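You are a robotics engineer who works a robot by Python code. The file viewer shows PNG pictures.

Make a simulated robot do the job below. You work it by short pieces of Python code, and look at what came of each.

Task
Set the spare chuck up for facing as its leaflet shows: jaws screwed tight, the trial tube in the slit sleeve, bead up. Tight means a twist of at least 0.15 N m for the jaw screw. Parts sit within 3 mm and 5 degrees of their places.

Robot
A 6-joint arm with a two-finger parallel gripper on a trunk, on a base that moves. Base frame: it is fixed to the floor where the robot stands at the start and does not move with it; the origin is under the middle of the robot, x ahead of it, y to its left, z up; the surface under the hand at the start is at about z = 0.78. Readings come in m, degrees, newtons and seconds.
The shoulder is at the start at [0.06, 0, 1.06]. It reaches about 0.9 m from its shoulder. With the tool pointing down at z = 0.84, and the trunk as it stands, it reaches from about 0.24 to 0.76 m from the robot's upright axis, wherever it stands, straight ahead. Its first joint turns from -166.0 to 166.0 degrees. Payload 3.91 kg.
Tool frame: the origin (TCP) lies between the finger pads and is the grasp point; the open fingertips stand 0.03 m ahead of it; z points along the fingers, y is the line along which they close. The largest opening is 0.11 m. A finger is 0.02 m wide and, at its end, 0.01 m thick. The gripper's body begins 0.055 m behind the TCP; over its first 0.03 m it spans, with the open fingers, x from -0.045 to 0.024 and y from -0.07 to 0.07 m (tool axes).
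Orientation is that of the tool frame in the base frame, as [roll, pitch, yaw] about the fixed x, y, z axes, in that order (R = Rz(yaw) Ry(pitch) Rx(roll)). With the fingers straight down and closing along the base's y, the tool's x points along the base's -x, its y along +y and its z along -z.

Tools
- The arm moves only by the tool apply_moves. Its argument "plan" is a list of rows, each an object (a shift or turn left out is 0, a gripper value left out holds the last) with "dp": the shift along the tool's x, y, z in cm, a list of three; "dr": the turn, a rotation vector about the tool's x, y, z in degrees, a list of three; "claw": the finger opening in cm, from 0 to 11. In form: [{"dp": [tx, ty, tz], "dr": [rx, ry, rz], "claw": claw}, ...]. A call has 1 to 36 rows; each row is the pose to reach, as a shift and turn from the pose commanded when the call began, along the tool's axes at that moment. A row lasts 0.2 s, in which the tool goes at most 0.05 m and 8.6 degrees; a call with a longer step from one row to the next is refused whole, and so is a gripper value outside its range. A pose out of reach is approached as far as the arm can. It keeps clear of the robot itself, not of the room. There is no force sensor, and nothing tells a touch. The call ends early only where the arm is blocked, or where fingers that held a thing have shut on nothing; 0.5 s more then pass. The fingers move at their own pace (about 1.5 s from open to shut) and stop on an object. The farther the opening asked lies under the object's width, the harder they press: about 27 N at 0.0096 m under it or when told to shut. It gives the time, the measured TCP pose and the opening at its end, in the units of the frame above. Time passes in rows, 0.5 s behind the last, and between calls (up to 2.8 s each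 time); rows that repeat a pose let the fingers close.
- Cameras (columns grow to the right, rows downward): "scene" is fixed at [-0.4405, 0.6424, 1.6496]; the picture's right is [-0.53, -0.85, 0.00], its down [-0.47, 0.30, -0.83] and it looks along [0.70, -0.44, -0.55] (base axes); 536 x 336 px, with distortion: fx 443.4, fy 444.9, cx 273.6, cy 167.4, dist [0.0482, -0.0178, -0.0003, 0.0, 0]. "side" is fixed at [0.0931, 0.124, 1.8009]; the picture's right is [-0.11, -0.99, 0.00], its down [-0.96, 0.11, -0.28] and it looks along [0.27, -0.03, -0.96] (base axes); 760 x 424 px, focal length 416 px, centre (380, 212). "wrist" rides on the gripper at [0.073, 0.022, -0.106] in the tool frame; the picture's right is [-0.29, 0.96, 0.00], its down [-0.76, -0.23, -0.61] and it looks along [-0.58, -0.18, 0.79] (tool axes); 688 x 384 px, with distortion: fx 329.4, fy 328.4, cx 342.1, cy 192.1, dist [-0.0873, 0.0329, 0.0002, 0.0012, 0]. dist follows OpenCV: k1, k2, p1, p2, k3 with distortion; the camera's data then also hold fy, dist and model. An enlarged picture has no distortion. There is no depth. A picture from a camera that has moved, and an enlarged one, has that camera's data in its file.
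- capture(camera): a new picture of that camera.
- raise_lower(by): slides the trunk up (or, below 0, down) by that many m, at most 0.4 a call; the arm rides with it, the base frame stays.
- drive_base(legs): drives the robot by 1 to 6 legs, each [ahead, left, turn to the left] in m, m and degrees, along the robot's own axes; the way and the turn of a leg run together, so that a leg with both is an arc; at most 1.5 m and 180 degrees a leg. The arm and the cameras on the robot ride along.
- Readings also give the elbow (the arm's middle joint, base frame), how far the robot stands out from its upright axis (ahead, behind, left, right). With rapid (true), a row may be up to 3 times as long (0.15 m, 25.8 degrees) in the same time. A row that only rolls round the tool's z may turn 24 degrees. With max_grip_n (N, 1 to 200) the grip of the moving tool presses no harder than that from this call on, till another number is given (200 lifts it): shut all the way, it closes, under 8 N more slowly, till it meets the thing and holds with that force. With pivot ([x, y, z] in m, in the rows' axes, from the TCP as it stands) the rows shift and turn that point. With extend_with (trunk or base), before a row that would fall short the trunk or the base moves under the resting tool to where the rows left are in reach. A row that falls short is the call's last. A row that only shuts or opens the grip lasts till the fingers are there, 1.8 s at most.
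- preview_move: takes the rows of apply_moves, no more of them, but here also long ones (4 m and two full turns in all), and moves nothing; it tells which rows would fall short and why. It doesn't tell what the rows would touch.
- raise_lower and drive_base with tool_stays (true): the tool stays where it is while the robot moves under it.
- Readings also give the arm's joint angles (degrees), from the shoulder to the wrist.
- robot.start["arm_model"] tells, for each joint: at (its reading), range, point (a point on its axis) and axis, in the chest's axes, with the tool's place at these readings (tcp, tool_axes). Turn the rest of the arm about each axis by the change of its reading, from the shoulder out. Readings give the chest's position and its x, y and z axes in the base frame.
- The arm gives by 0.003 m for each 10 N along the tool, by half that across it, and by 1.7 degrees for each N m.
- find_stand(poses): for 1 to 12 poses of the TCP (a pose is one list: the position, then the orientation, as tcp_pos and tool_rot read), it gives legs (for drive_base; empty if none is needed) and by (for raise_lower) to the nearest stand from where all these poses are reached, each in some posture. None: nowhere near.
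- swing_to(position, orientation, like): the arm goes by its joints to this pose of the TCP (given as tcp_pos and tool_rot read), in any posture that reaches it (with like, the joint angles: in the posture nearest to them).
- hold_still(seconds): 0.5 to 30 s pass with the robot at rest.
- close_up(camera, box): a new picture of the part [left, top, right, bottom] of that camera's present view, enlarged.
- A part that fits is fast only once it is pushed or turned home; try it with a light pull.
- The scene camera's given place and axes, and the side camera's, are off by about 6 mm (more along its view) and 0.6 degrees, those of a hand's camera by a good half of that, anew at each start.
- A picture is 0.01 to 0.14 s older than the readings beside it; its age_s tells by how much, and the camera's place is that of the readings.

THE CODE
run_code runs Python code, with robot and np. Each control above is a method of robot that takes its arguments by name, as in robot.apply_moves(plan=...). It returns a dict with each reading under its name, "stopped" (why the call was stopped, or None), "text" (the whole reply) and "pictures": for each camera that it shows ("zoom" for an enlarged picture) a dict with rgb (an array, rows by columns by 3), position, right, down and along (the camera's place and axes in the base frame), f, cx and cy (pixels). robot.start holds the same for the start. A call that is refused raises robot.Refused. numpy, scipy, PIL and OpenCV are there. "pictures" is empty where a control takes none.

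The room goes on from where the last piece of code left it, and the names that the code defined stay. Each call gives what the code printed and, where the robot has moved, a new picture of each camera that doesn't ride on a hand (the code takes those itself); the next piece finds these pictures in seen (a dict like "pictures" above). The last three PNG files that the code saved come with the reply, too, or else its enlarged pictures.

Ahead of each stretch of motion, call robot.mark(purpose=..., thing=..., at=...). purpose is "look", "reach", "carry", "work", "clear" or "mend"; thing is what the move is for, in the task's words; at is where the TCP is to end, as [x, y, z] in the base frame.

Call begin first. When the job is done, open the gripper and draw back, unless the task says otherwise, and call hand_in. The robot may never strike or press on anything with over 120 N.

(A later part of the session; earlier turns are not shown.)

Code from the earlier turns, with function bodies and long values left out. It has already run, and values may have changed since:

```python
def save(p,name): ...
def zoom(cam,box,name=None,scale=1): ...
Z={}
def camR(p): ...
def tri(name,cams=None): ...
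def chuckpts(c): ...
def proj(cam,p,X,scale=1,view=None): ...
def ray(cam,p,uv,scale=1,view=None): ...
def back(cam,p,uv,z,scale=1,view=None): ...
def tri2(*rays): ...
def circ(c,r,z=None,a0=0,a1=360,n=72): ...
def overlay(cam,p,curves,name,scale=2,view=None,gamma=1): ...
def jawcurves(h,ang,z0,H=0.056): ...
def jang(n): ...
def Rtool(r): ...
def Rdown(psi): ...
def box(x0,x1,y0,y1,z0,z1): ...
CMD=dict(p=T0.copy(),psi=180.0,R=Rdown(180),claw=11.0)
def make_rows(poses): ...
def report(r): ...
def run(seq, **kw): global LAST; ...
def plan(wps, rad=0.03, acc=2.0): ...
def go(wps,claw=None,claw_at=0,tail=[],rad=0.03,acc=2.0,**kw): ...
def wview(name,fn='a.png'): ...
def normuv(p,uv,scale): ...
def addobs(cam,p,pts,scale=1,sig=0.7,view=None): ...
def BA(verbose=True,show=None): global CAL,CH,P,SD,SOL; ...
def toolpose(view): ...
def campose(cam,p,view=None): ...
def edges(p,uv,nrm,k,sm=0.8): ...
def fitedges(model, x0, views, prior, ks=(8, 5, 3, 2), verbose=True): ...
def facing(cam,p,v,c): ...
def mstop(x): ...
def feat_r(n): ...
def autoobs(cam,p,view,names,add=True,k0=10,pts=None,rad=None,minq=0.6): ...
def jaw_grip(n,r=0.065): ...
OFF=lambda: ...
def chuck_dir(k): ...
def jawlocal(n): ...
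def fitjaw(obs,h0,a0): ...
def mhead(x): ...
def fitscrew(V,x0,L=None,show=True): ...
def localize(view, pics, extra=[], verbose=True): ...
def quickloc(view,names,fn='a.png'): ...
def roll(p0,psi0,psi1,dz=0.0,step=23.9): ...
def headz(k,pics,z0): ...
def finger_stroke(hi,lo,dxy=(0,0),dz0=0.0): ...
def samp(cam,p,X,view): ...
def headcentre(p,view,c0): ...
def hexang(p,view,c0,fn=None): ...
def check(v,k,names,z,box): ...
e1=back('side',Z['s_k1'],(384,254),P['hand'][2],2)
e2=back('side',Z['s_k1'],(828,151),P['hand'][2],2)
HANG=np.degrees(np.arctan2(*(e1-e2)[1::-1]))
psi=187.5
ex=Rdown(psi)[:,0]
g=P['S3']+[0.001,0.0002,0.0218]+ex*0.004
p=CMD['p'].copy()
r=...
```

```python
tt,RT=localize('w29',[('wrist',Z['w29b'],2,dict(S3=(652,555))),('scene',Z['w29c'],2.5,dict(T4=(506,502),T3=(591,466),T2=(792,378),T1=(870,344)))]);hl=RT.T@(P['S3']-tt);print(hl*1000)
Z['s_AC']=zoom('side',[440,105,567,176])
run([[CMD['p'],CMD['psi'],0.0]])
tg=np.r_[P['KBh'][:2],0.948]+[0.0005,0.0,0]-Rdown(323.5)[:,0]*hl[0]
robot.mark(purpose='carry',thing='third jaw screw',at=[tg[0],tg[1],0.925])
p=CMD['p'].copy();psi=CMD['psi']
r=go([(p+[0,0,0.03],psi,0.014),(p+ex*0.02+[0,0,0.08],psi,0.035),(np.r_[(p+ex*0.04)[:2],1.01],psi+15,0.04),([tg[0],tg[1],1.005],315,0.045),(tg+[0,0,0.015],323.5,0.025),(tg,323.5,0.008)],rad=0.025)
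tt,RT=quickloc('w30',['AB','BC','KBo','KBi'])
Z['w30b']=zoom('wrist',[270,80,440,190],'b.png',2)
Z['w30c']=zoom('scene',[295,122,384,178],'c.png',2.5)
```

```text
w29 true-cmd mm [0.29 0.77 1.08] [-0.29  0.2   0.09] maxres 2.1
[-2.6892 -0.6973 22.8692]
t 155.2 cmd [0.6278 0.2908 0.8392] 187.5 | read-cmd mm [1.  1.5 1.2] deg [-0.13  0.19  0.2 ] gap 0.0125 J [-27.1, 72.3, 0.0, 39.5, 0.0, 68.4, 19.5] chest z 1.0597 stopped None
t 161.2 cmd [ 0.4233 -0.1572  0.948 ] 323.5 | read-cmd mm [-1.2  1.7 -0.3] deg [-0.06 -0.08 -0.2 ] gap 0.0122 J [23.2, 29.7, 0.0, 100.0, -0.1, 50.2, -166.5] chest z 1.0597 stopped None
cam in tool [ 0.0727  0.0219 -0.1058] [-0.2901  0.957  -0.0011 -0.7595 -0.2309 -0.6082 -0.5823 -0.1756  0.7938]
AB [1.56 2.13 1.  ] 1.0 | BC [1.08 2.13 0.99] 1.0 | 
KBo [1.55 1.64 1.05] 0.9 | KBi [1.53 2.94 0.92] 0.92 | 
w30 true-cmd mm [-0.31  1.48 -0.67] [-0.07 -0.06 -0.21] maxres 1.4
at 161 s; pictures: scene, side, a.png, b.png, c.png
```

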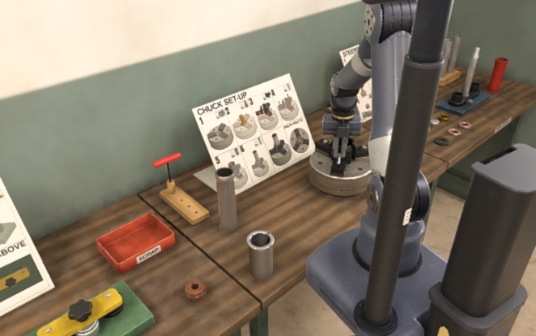

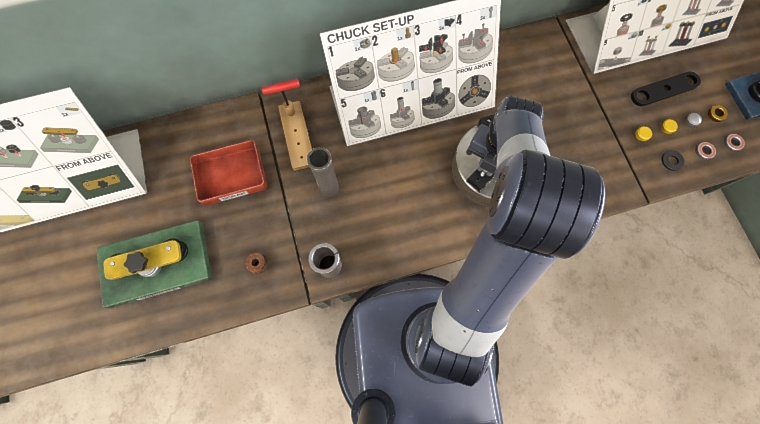

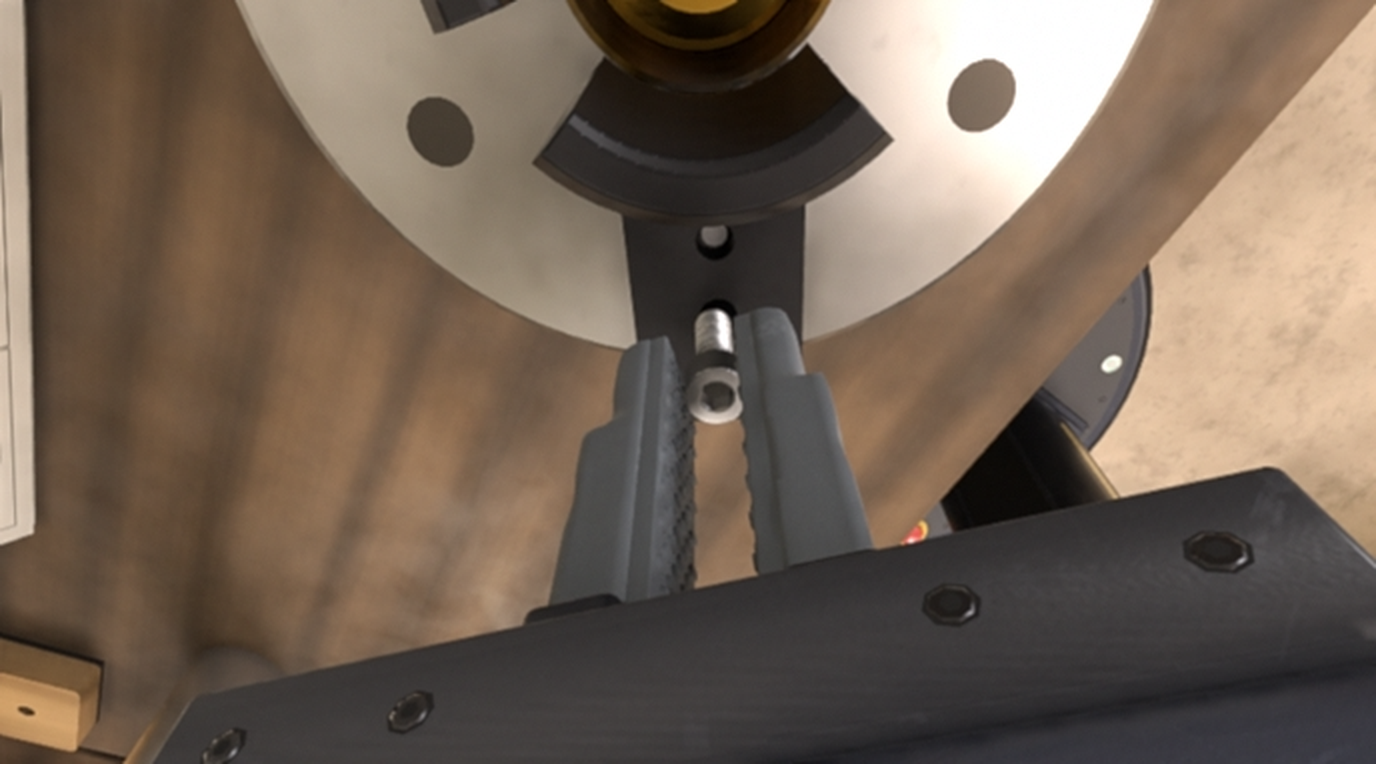

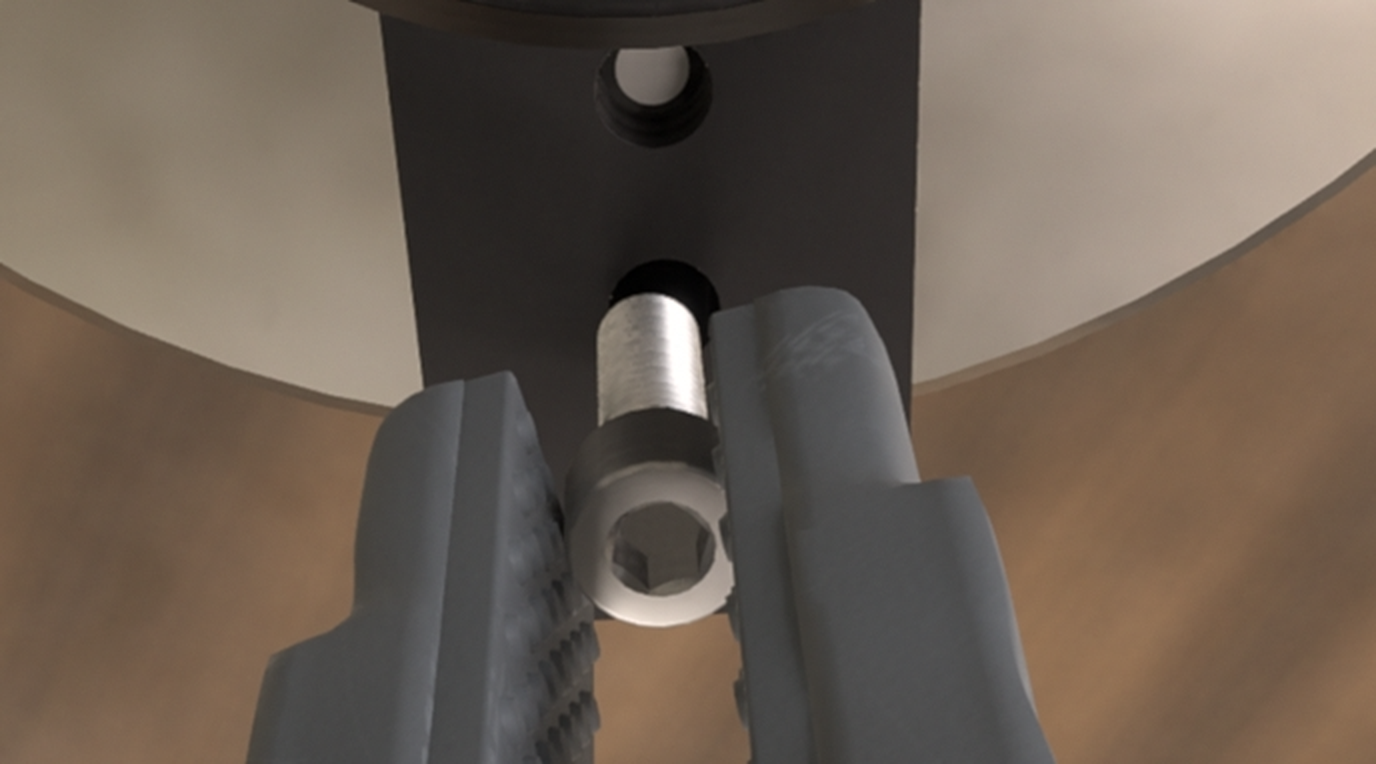

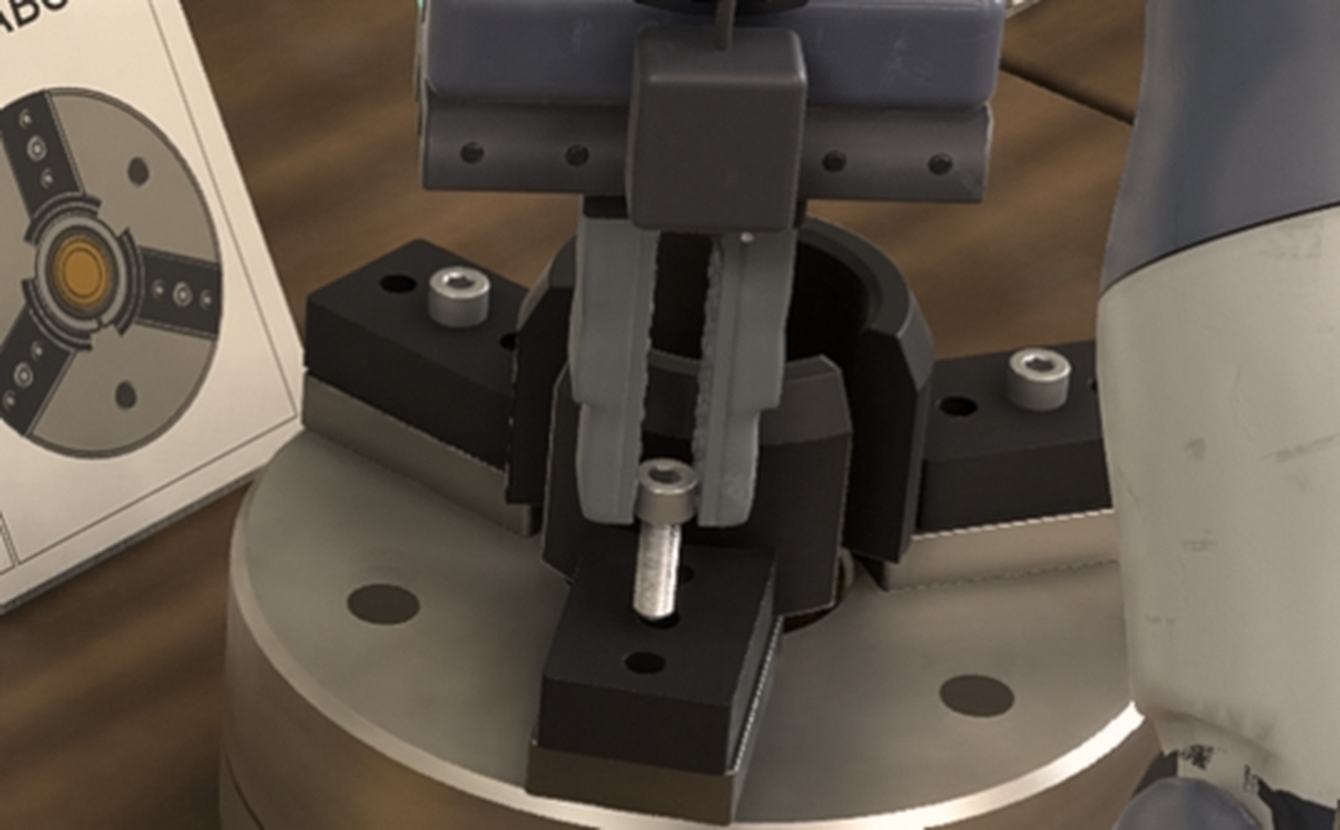

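```python
h=tri2(ray('wrist',Z['w30b'],(660,549),2,'w30'),ray('scene',Z['w30c'],(667,474),2.5))
x=fitscrew([('wrist',Z['w30b'],'w30'),('scene',Z['w30c'],None)],np.r_[h,0,0,0.0332],L=1,show=False)
tt,RT=toolpose('w30');tip=x[:3]+np.r_[x[3:5],-x[5]]
print(h,'head in tool',RT.T@(x[:3]-tt)*1000,'tip in tool',RT.T@(tip-tt)*1000,'tip-hole',(tip-P['KBh'])*1000,(tip-P['Bh'])*1000,'tool-hole',(tt-P['Bh'])*1000)
```

```text
fit [ 0.4211 -0.1543  0.9245 -0.      0.0002  0.0336] median px 0.24831293601392235
[ 0.421  -0.1544  0.9246] head in tool [-2.38   -0.0083 22.7938] tip in tool [-2.5887 -0.1492 56.376 ] tip-hole [0.4295 1.4825 2.1004] [ 0.4779  1.5103 20.1758] tool-hole [ 2.4017 -0.0922 76.5558]
at 161 s; pictures: none, as the robot has not moved
```

```python
p=CMD['p']+[-0.0002,-0.0008,0]
r=run([[p-[0,0,z],323.5,None] for z in(0.0005,0.002,0.0045,0.008,0.012,0.016,0.0195,0.022,0.0237)])
tt,RT=quickloc('w31',['AB','BC']);print((tt-P['Bh'])*1000)
Z['w31b']=zoom('wrist',[270,80,440,190],'b.png',2)
Z['w31c']=zoom('scene',[295,122,384,178],'c.png',2.5)
hexang(Z['w31b'],'w31',np.r_[P['Bh'][:2],0.9033])
x=headz('B',[('wrist',Z['w31b'],'w31'),('scene',Z['w31c'],None)],0.9031);print(RT.T@(x-tt))
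```

```text
t 163.2 cmd [ 0.4231 -0.158   0.9243] 323.5 | read-cmd mm [ 1.5 -0.3  1.6] deg [ 0.08 -0.06 -0.2 ] gap 0.0121 J [23.5, 32.6, 0.0, 100.4, 0.0, 47.0, -166.8] chest z 1.0599 stopped None
cam in tool [ 0.0717  0.0225 -0.1066] [-0.2906  0.9569 -0.0022 -0.7609 -0.2324 -0.6058 -0.5802 -0.1744  0.7956]
AB [-0.76 -1.34  1.  ] 1.0 | BC [-0.05 -1.5   1.  ] 1.0 | 

w31 true-cmd mm [0.36 0.14 1.88] [ 0.01 -0.04 -0.22] maxres 0.2
[ 2.8701 -2.235  55.3963]
hex corner at 45.5 deg; centre [ 0.4206 -0.1557  0.9033] contrast 2.28
head B offset [ 0.06 -0.09] gap under head mm 6.44
[-0.0035 -0.      0.0229]
at 163 s; pictures: scene, side, a.png, b.png, c.png
```

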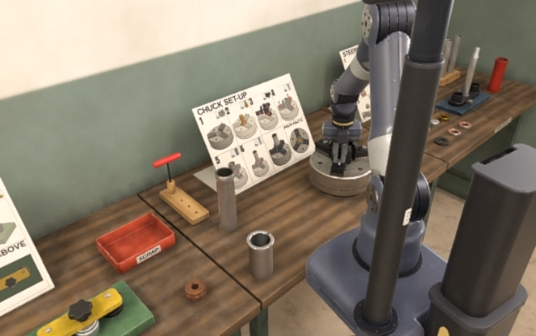

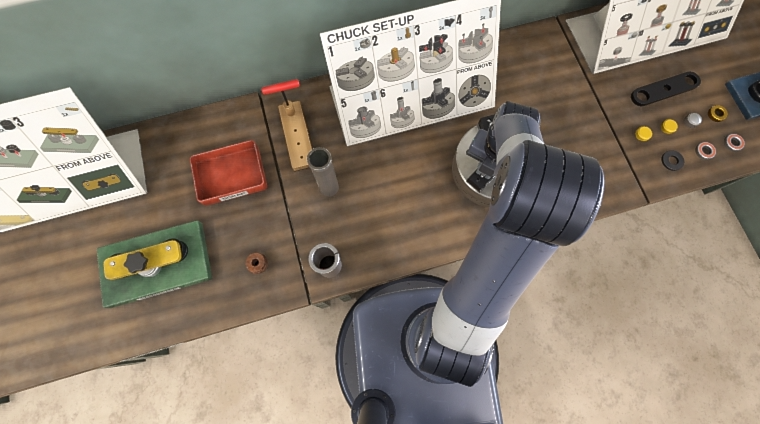

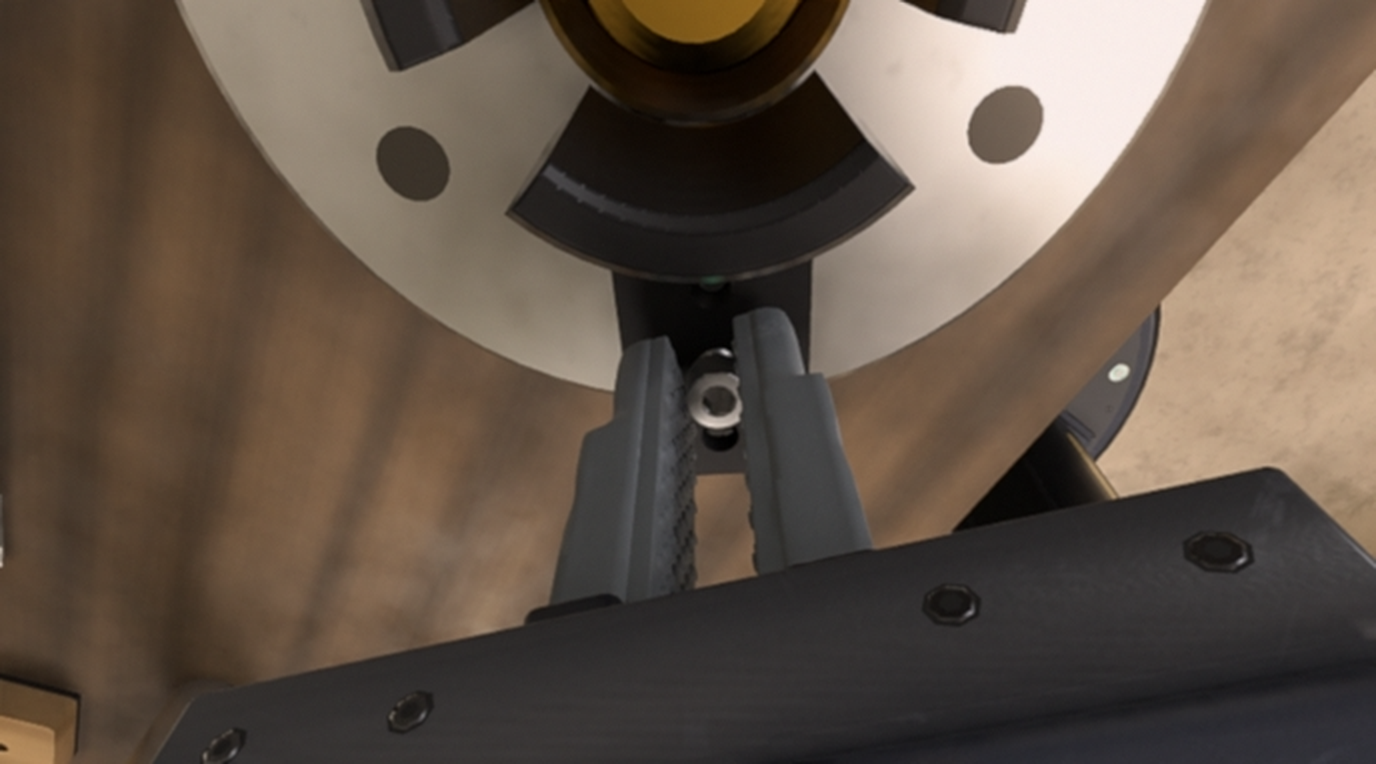

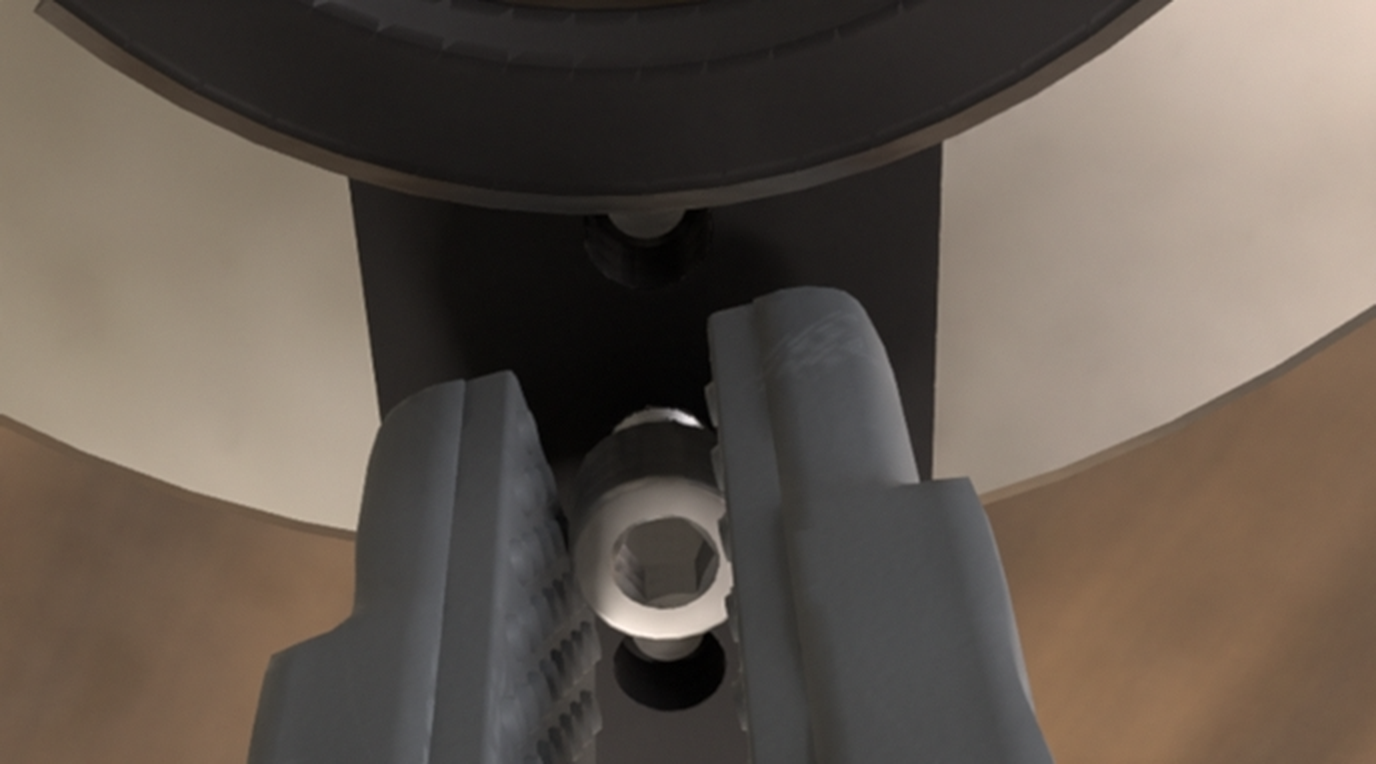

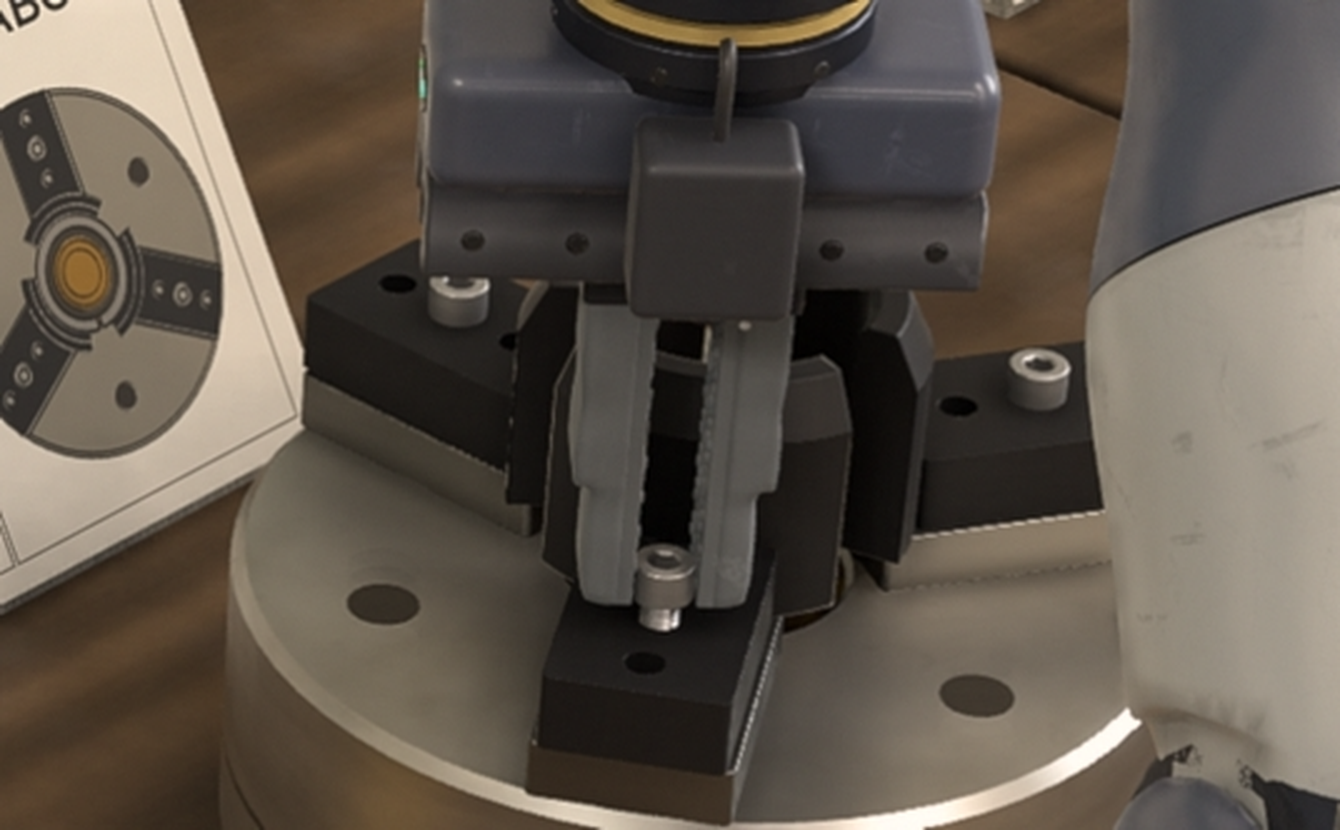

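```python
robot.mark(purpose='work',thing='third jaw screw',at=[0.4208,-0.1559,0.921])
c=np.array([0.4206,-0.1559,0.9238])
seq=[[c,323.5,None]]+roll(c,323.5,-10.5,-0.0012)
seq=[[s[0]+Rdown(s[1])[:,0]*0.0034,s[1],None] for s in seq]
try: r=run(seq)
except robot.Refused as e:
    print('refused',e); r=run(seq,rapid=True)
check('w32','B',['AB','BC'],0.902,[295,122,384,178])
x=headz('B',[('wrist',Z['w32b'],'w32'),('scene',Z['w32c'],None)],0.902)
```

```text
t 166.7 cmd [ 0.4239 -0.1565  0.9226] -10.5 | read-cmd mm [ 0.1 -1.2  2.6] deg [ 0.41  0.03 -0.  ] gap 0.0121 J [23.5, 32.8, 0.0, 100.3, 0.5, 47.0, 166.7] chest z 1.0598 stopped None
cam in tool [ 0.0733  0.0215 -0.105 ] [-0.2917  0.9565 -0.0005 -0.7593 -0.2319 -0.608  -0.5817 -0.177   0.7939]
AB [ 2.6  -1.46  1.  ] 0.67 | BC [ 1.47 -0.07  1.01] 0.73 | 

w32 true-cmd mm [ 0.35 -0.47  1.94] [ 0.43  0.06 -0.05] maxres 0.3
[ 3.7055 -1.3892 53.7574]
hex corner at 10.5 deg; centre [ 0.4207 -0.1562  0.902 ] contrast 1.96
head B offset [-0.2  -0.26] gap under head mm 4.37
at 167 s; pictures: scene, side, b.png, a.png, c.png
```

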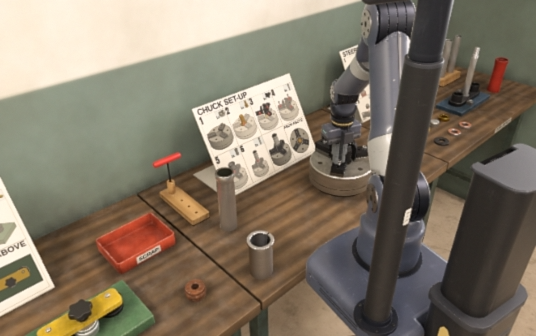

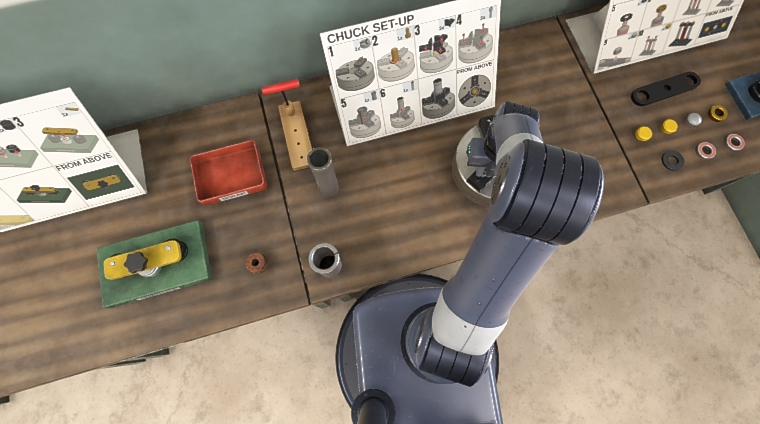

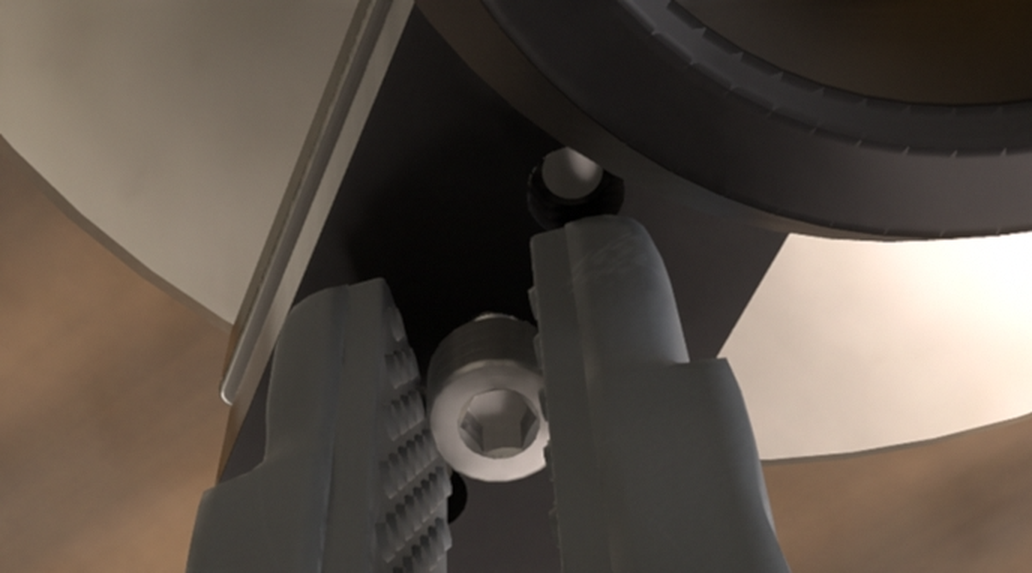

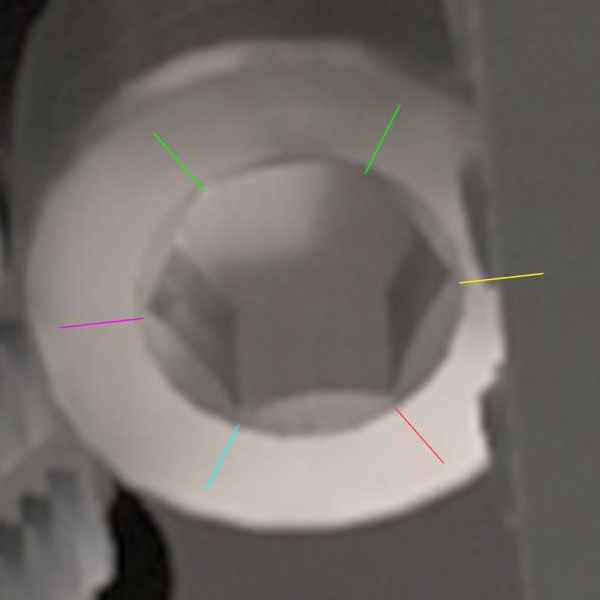

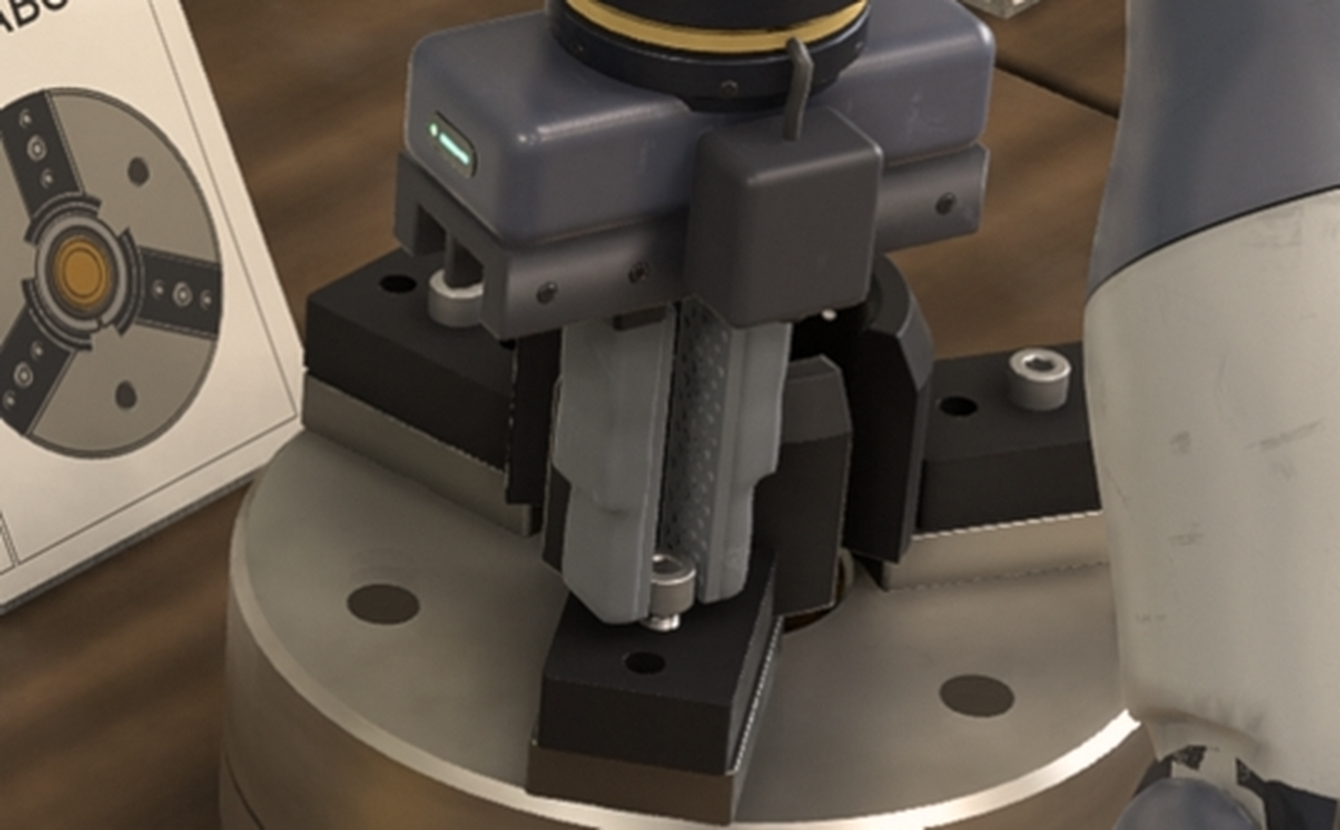

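```python
p=CMD['p'].copy();q=np.array([0.4206,-0.1556,0.9257])
r=run([[p,-10.5,1.8],[q,-5,None]]+roll(q,-5,323.5)+[[q,323.5,None],[q,323.5,0.0]]+roll(q,323.5,-10.5,-0.00116))
for i in range(3):
    if r['stopped'] or not(0.011<r['finger_gap']<0.0135): break
    r=finger_stroke(323.5,-10.5)
check('w33','B',['AB','BC'],0.8974,[295,122,384,178])
x=headz('B',[('wrist',Z['w33b'],'w33'),('scene',Z['w33c'],None)],0.8974)
```

```text
t 174.2 cmd [ 0.4206 -0.1556  0.9245] -10.5 | read-cmd mm [ 1.2  0.3 -0.3] deg [ 0.18 -0.14 -0.2 ] gap 0.0116 J [23.5, 32.3, 0.0, 101.3, 0.3, 46.3, 166.8] chest z 1.0593 stopped None
t 181.5 cmd [ 0.4206 -0.1556  0.9234] -10.5 | read-cmd mm [-0.2  0.7  0.2] deg [-0.29  0.05  0.  ] gap 0.0117 J [23.3, 32.4, 0.0, 101.5, -0.2, 46.1, 167.4] chest z 1.0593 stopped None
t 189.0 cmd [ 0.4206 -0.1556  0.9222] -10.5 | read-cmd mm [-0.8 -0.2 -0.4] deg [ 0.  -0.   0.1] gap 0.0121 J [23.4, 32.6, 0.0, 101.4, 0.2, 45.9, 166.9] chest z 1.0594 stopped None
t 196.3 cmd [ 0.4206 -0.1556  0.9211] -10.5 | read-cmd mm [0.  0.2 0.5] deg [-0.22 -0.06 -0.3 ] gap 0.0116 J [23.3, 32.6, 0.0, 101.5, -0.3, 45.7, 167.7] chest z 1.0593 stopped None
cam in tool [ 0.073   0.023  -0.1051] [-0.2909  0.9567 -0.0014 -0.7596 -0.2319 -0.6077 -0.5817 -0.1757  0.7942]
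AB [ 3.45 -2.97  1.  ] 0.52 | BC [0.53 2.37 0.99] 0.75 | 

w33 true-cmd mm [ 0.7  -0.44 -0.33] [-0.23 -0.06 -0.32] maxres 0.6
[ 0.7059 -0.4479 49.9479]
hex corner at 55.5 deg; centre [ 0.4217 -0.1563  0.8974] contrast 2.27
head B offset [0.03 0.57] gap under head mm -1.39
at 196 s; pictures: scene, side, b.png, a.png, c.png
```

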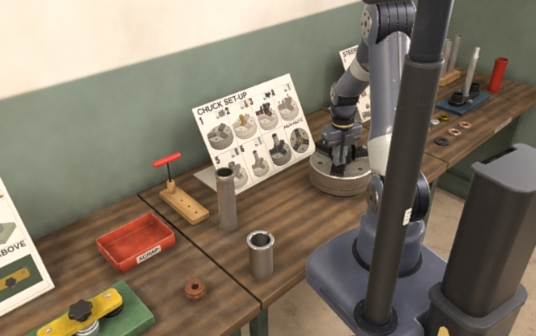

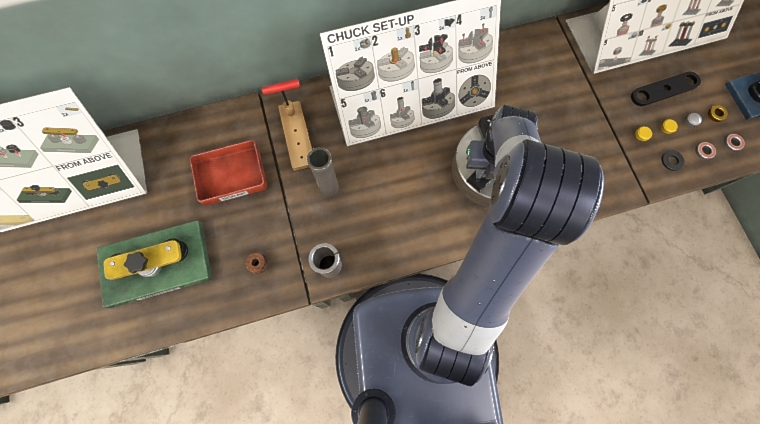

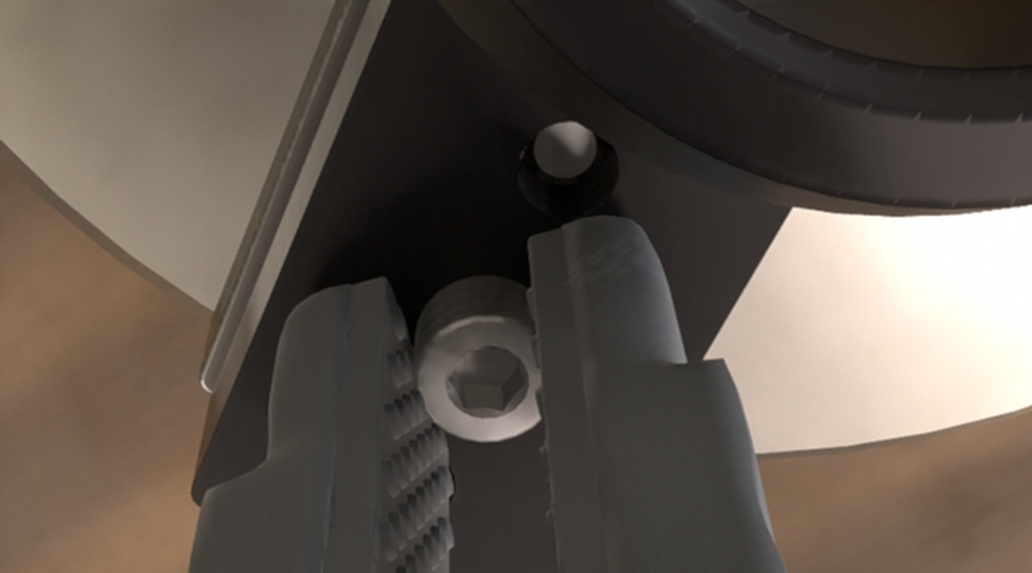

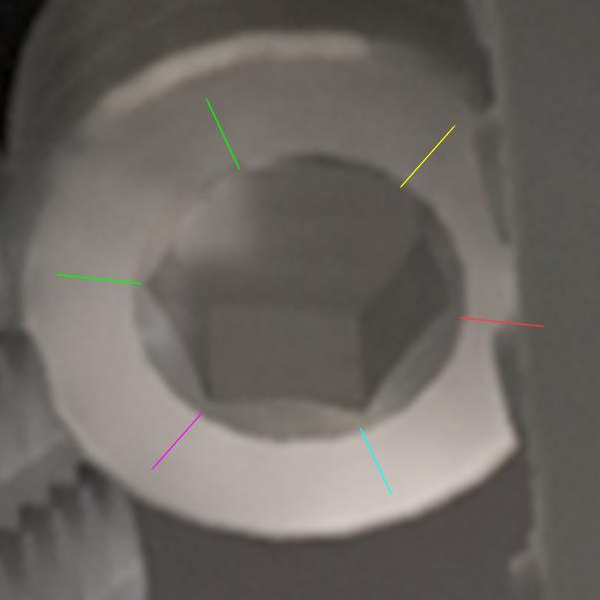

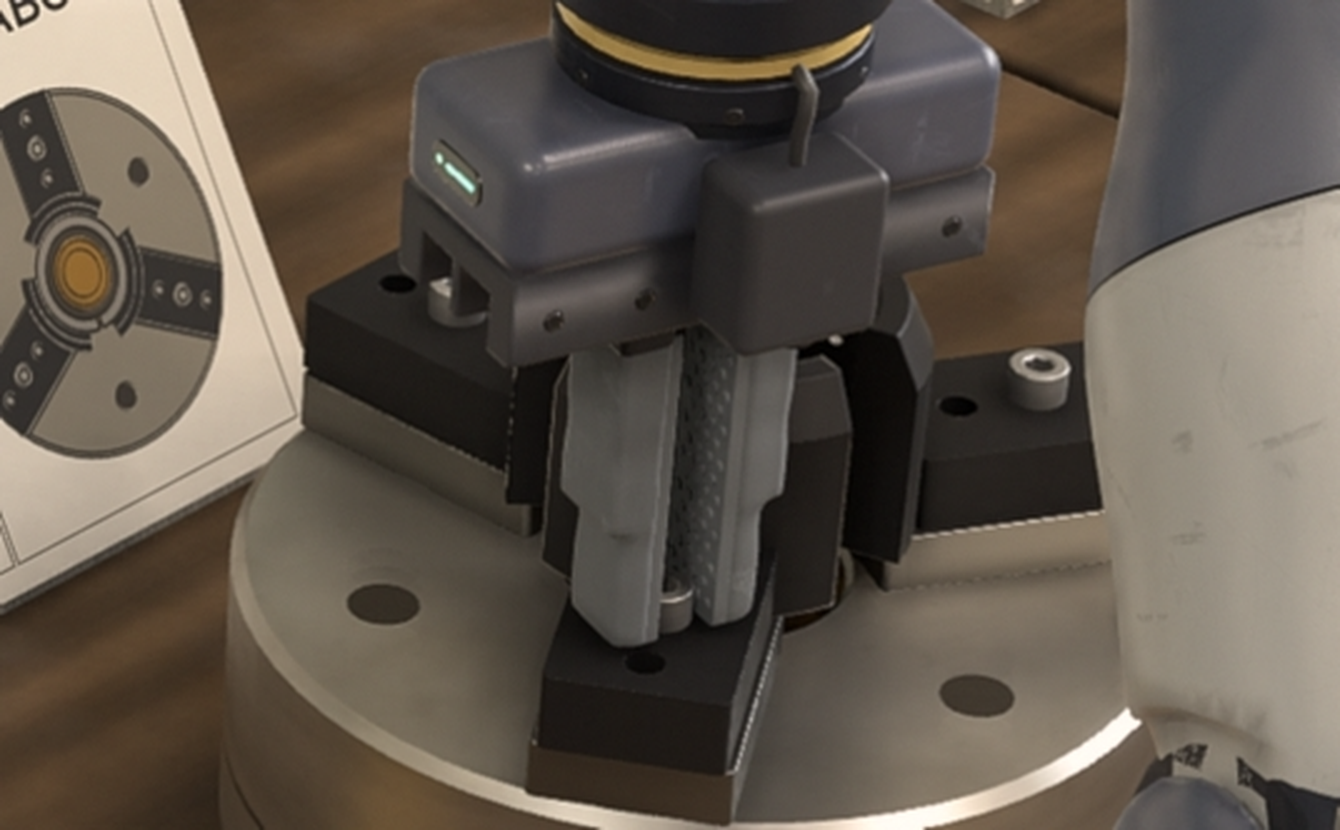

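```python
Z['s_k3']=zoom('side',[225,65,352,136],'a.png',2)
Z['c_k3']=zoom('scene',[128,146,217,202],'b.png',2.5)
print(robot.find_stand(poses=[[0.686,0.30,z,180,0,99] for z in (0.94,1.0,1.03)])['text'])
for z in (0.94,1.0,1.05,1.09):
    print(robot.preview_move(plan=make_rows([([0.45,-0.1,1.05],Rdown(20),None),([0.686,0.30,z],Rdown(99),None)]))['text'])
```

```text
legs: [[0.225, -0.15, 0.0], [0.0, 0.0, 60.0]]
by: 0.0
every row is in reach
would fall short: row 2 (row 2: joint 3 at its end (1 is at the shoulder); short by 0.013 m and 2.0 degrees; the last pose is in reach with the trunk moved by 0.05 m; with extend_with the robot looks for a place from which the rows are in reach)
would fall short: row 2 (row 2: joint 3 at its end (1 is at the shoulder); short by 0.027 m and 4.0 degrees; no clear posture reaches the last pose from here; it does with the base 0.1 m ahead and 0.0 to the left; it does with the tool turned by [24.0, -18.0, 0.0] degrees about the base axes; with extend_with the robot looks for a place from which the rows are in reach)
would fall short: row 2 (row 2: joint 3 at its end (1 is at the shoulder); short by 0.041 m and 7.0 degrees; no clear posture reaches the last pose from here; it does with the base 0.1 m ahead and 0.0 to the left; it does with the tool turned by [24.0, -18.0, 0.0] degrees about the base axes; with extend_with the robot looks for a place from which the rows are in reach)
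at 196 s; pictures: scene, side, a.png, b.png
```

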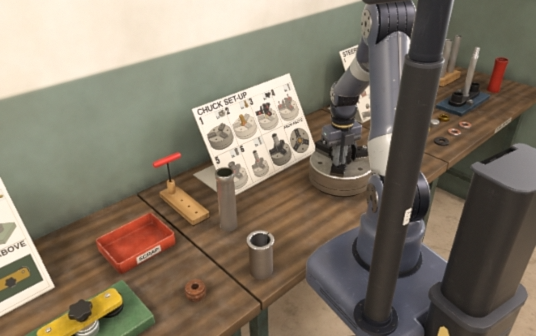

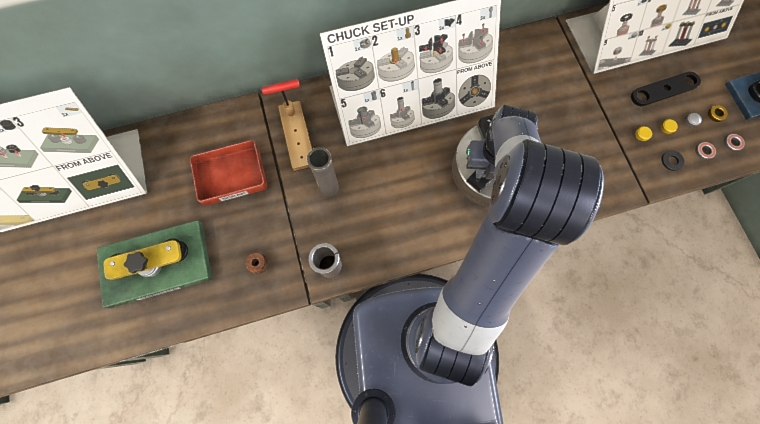

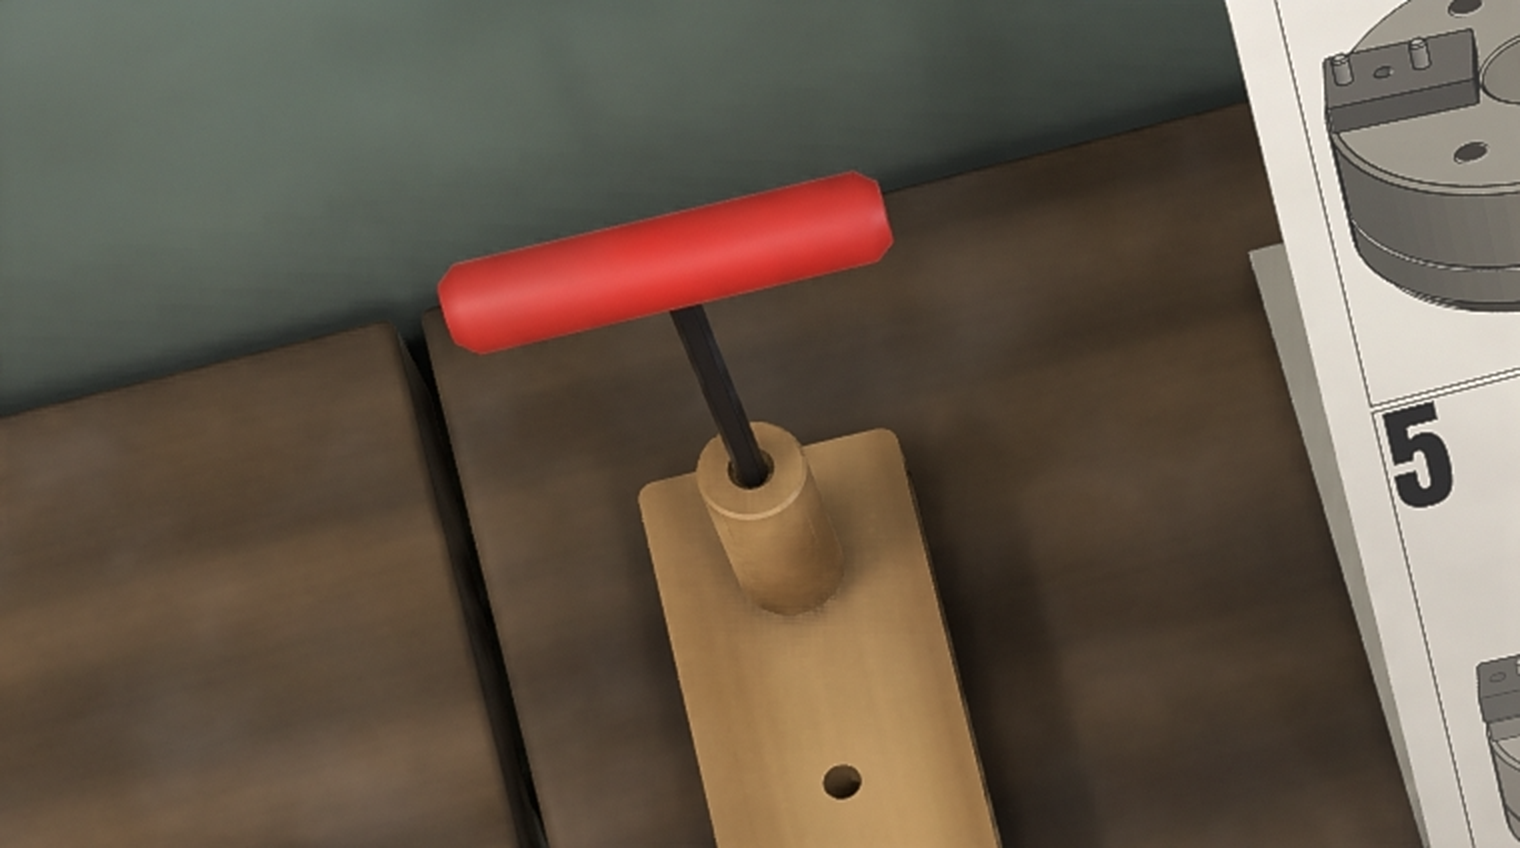

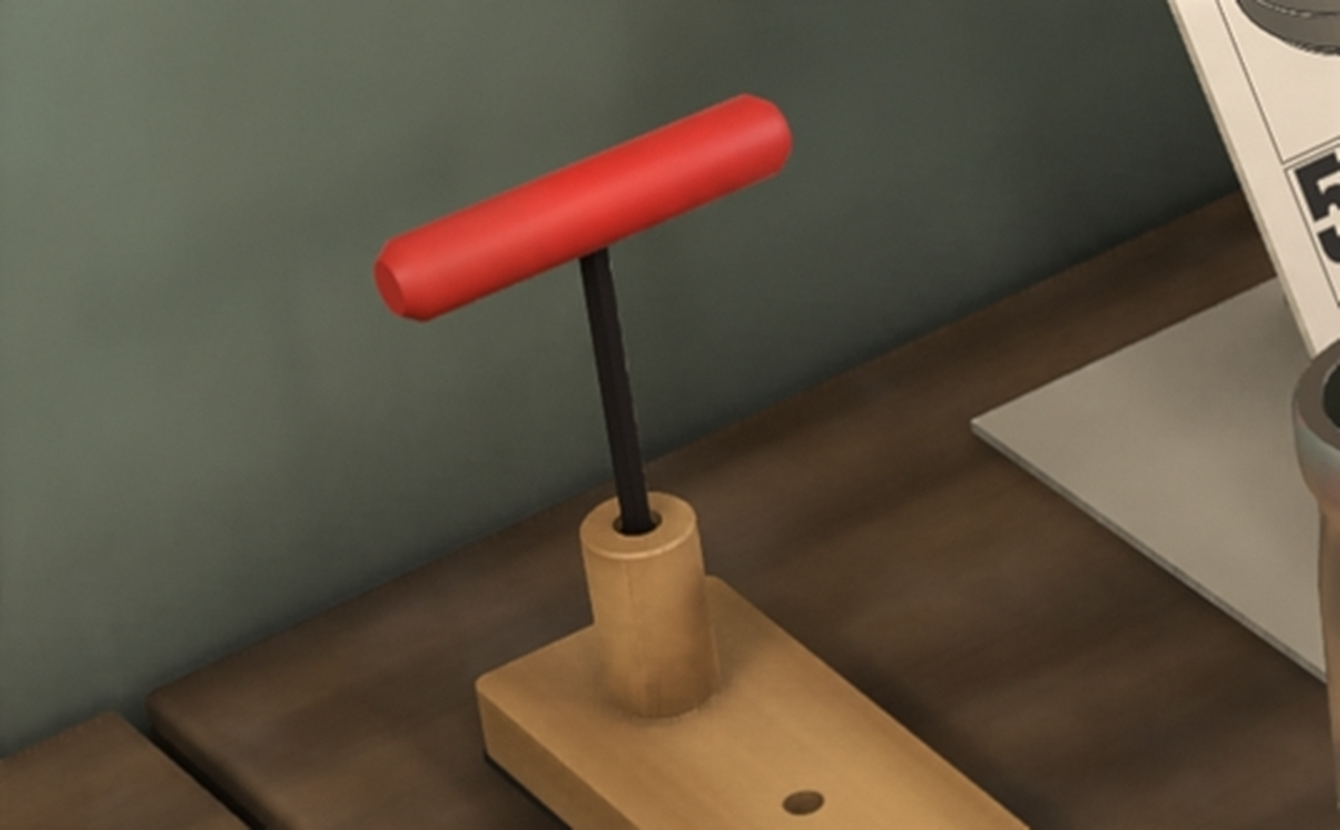

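```python
for uv in [(390,322),(0,416),(1240,104)]: print('bench back edge',back('side',Z['s_k3'],uv,0.779,2))
V=[('side',Z['s_k3'],None),('scene',Z['c_k3'],None)]
def cylsil(cam,p,v,a,b,r,n=12):
    c,_=campose(cam,p,v);ax=(b-a)/np.linalg.norm(b-a);w=c-a;w-=ax*(w@ax);D=np.linalg.norm(w);w/=D;nn=np.cross(ax,w)
    return [np.array([a+(b-a)*t+r*(w*r/D+s*nn*np.sqrt(1-(r/D)**2)) for t in np.linspace(0,1,n)]) for s in(-1,1)]
def mkey(x):
    out=[];c=x[:3];d=np.array([np.cos(x[3]),np.sin(x[3]),x[4]])
    for cam,p,v in V:
        cs=cylsil(cam,p,v,c+d*0.008,c+d*0.038,x[5])+cylsil(cam,p,v,c-d*0.012,c-d*0.038,x[5])
        cs+=cylsil(cam,p,v,c-[0,0,0.02],c-[0,0,0.06],x[6])
        cs+=[circ(x[7:10],x[10],None,facing(cam,p,v,c)-110,facing(cam,p,v,c)+110,20)]
        out.append(cs)
    return out
KX=fitedges(mkey,np.r_[P['hand'],np.radians(98.8),0,0.009,0.0033,P['hold'],0.005],V,[0.002]*3+[0.03,0.01,0.001,0.0005,0.002,0.002,0.002,0.001],ks=(4,3,2));print(np.degrees(KX[3]))
robot.mark(purpose='clear',thing='third jaw screw',at=(CMD['p']+[0,0,0.07]).tolist())
run([[CMD['p'],CMD['psi'],1.9]])
r=robot.raise_lower(by=0.07);LAST=r;CMD['p']=CMD['p']+[0,0,0.07];report(r)
tt,RT=quickloc('w34',['AB','BC','KBo','KBi','AC'])
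Z['w34b']=zoom('wrist',[270,30,440,140],'b.png',2)
Z['w34c']=zoom('scene',[295,122,384,178],'c.png',2.5)
x=headz('B',[('wrist',Z['w34b'],'w34'),('scene',Z['w34c'],None)],0.8974)
hexang(Z['w34b'],'w34',np.r_[P['Bh'][:2],0.8974])
```

```text
bench back edge [0.7738 0.3945 0.779 ]
bench back edge [0.7587 0.4857 0.779 ]
bench back edge [0.8109 0.1919 0.779 ]
fit [ 0.6854  0.3001  0.9236  1.7231 -0.0031  0.009   0.0032  0.6858  0.3002  0.8444  0.0051] median px 0.032613603935884874
98.72892597295494
t 197.3 cmd [ 0.4206 -0.1556  0.9211] -10.5 | read-cmd mm [0.5 1.6 0.3] deg [-0.13 -0.18  0.2 ] gap 0.0184 J [23.2, 32.6, 0.0, 101.5, -0.3, 45.7, 167.4] chest z 1.0585 stopped None
t 198.7 cmd [ 0.4206 -0.1556  0.9911] -10.5 | read-cmd mm [-0.5 -0.1 -0.1] deg [-0.12 -0.08  0.3 ] gap 0.0184 J [23.2, 32.7, 0.0, 101.4, -0.2, 45.7, 167.2] chest z 1.1288 stopped None
cam in tool [ 0.0723  0.0222 -0.1046] [-0.2928  0.9562 -0.0028 -0.7586 -0.2341 -0.608  -0.582  -0.1759  0.7939]
BC [1.38 1.09 0.99] 1.0 | 
KBo [1.98 0.93 0.98] 0.9 | KBi [1.8  1.55 0.96] 0.88 | 
w34 true-cmd mm [ 0.04  0.4  -0.81] [-0.15 -0.06  0.2 ] maxres 0.7
head B offset [ 0.05 -0.01] gap under head mm 0.82
hex corner at 0.0 deg; centre [ 0.4205 -0.1555  0.8974] contrast 4.57
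at 199 s; pictures: scene, side, a.png, b.png, c.png
```

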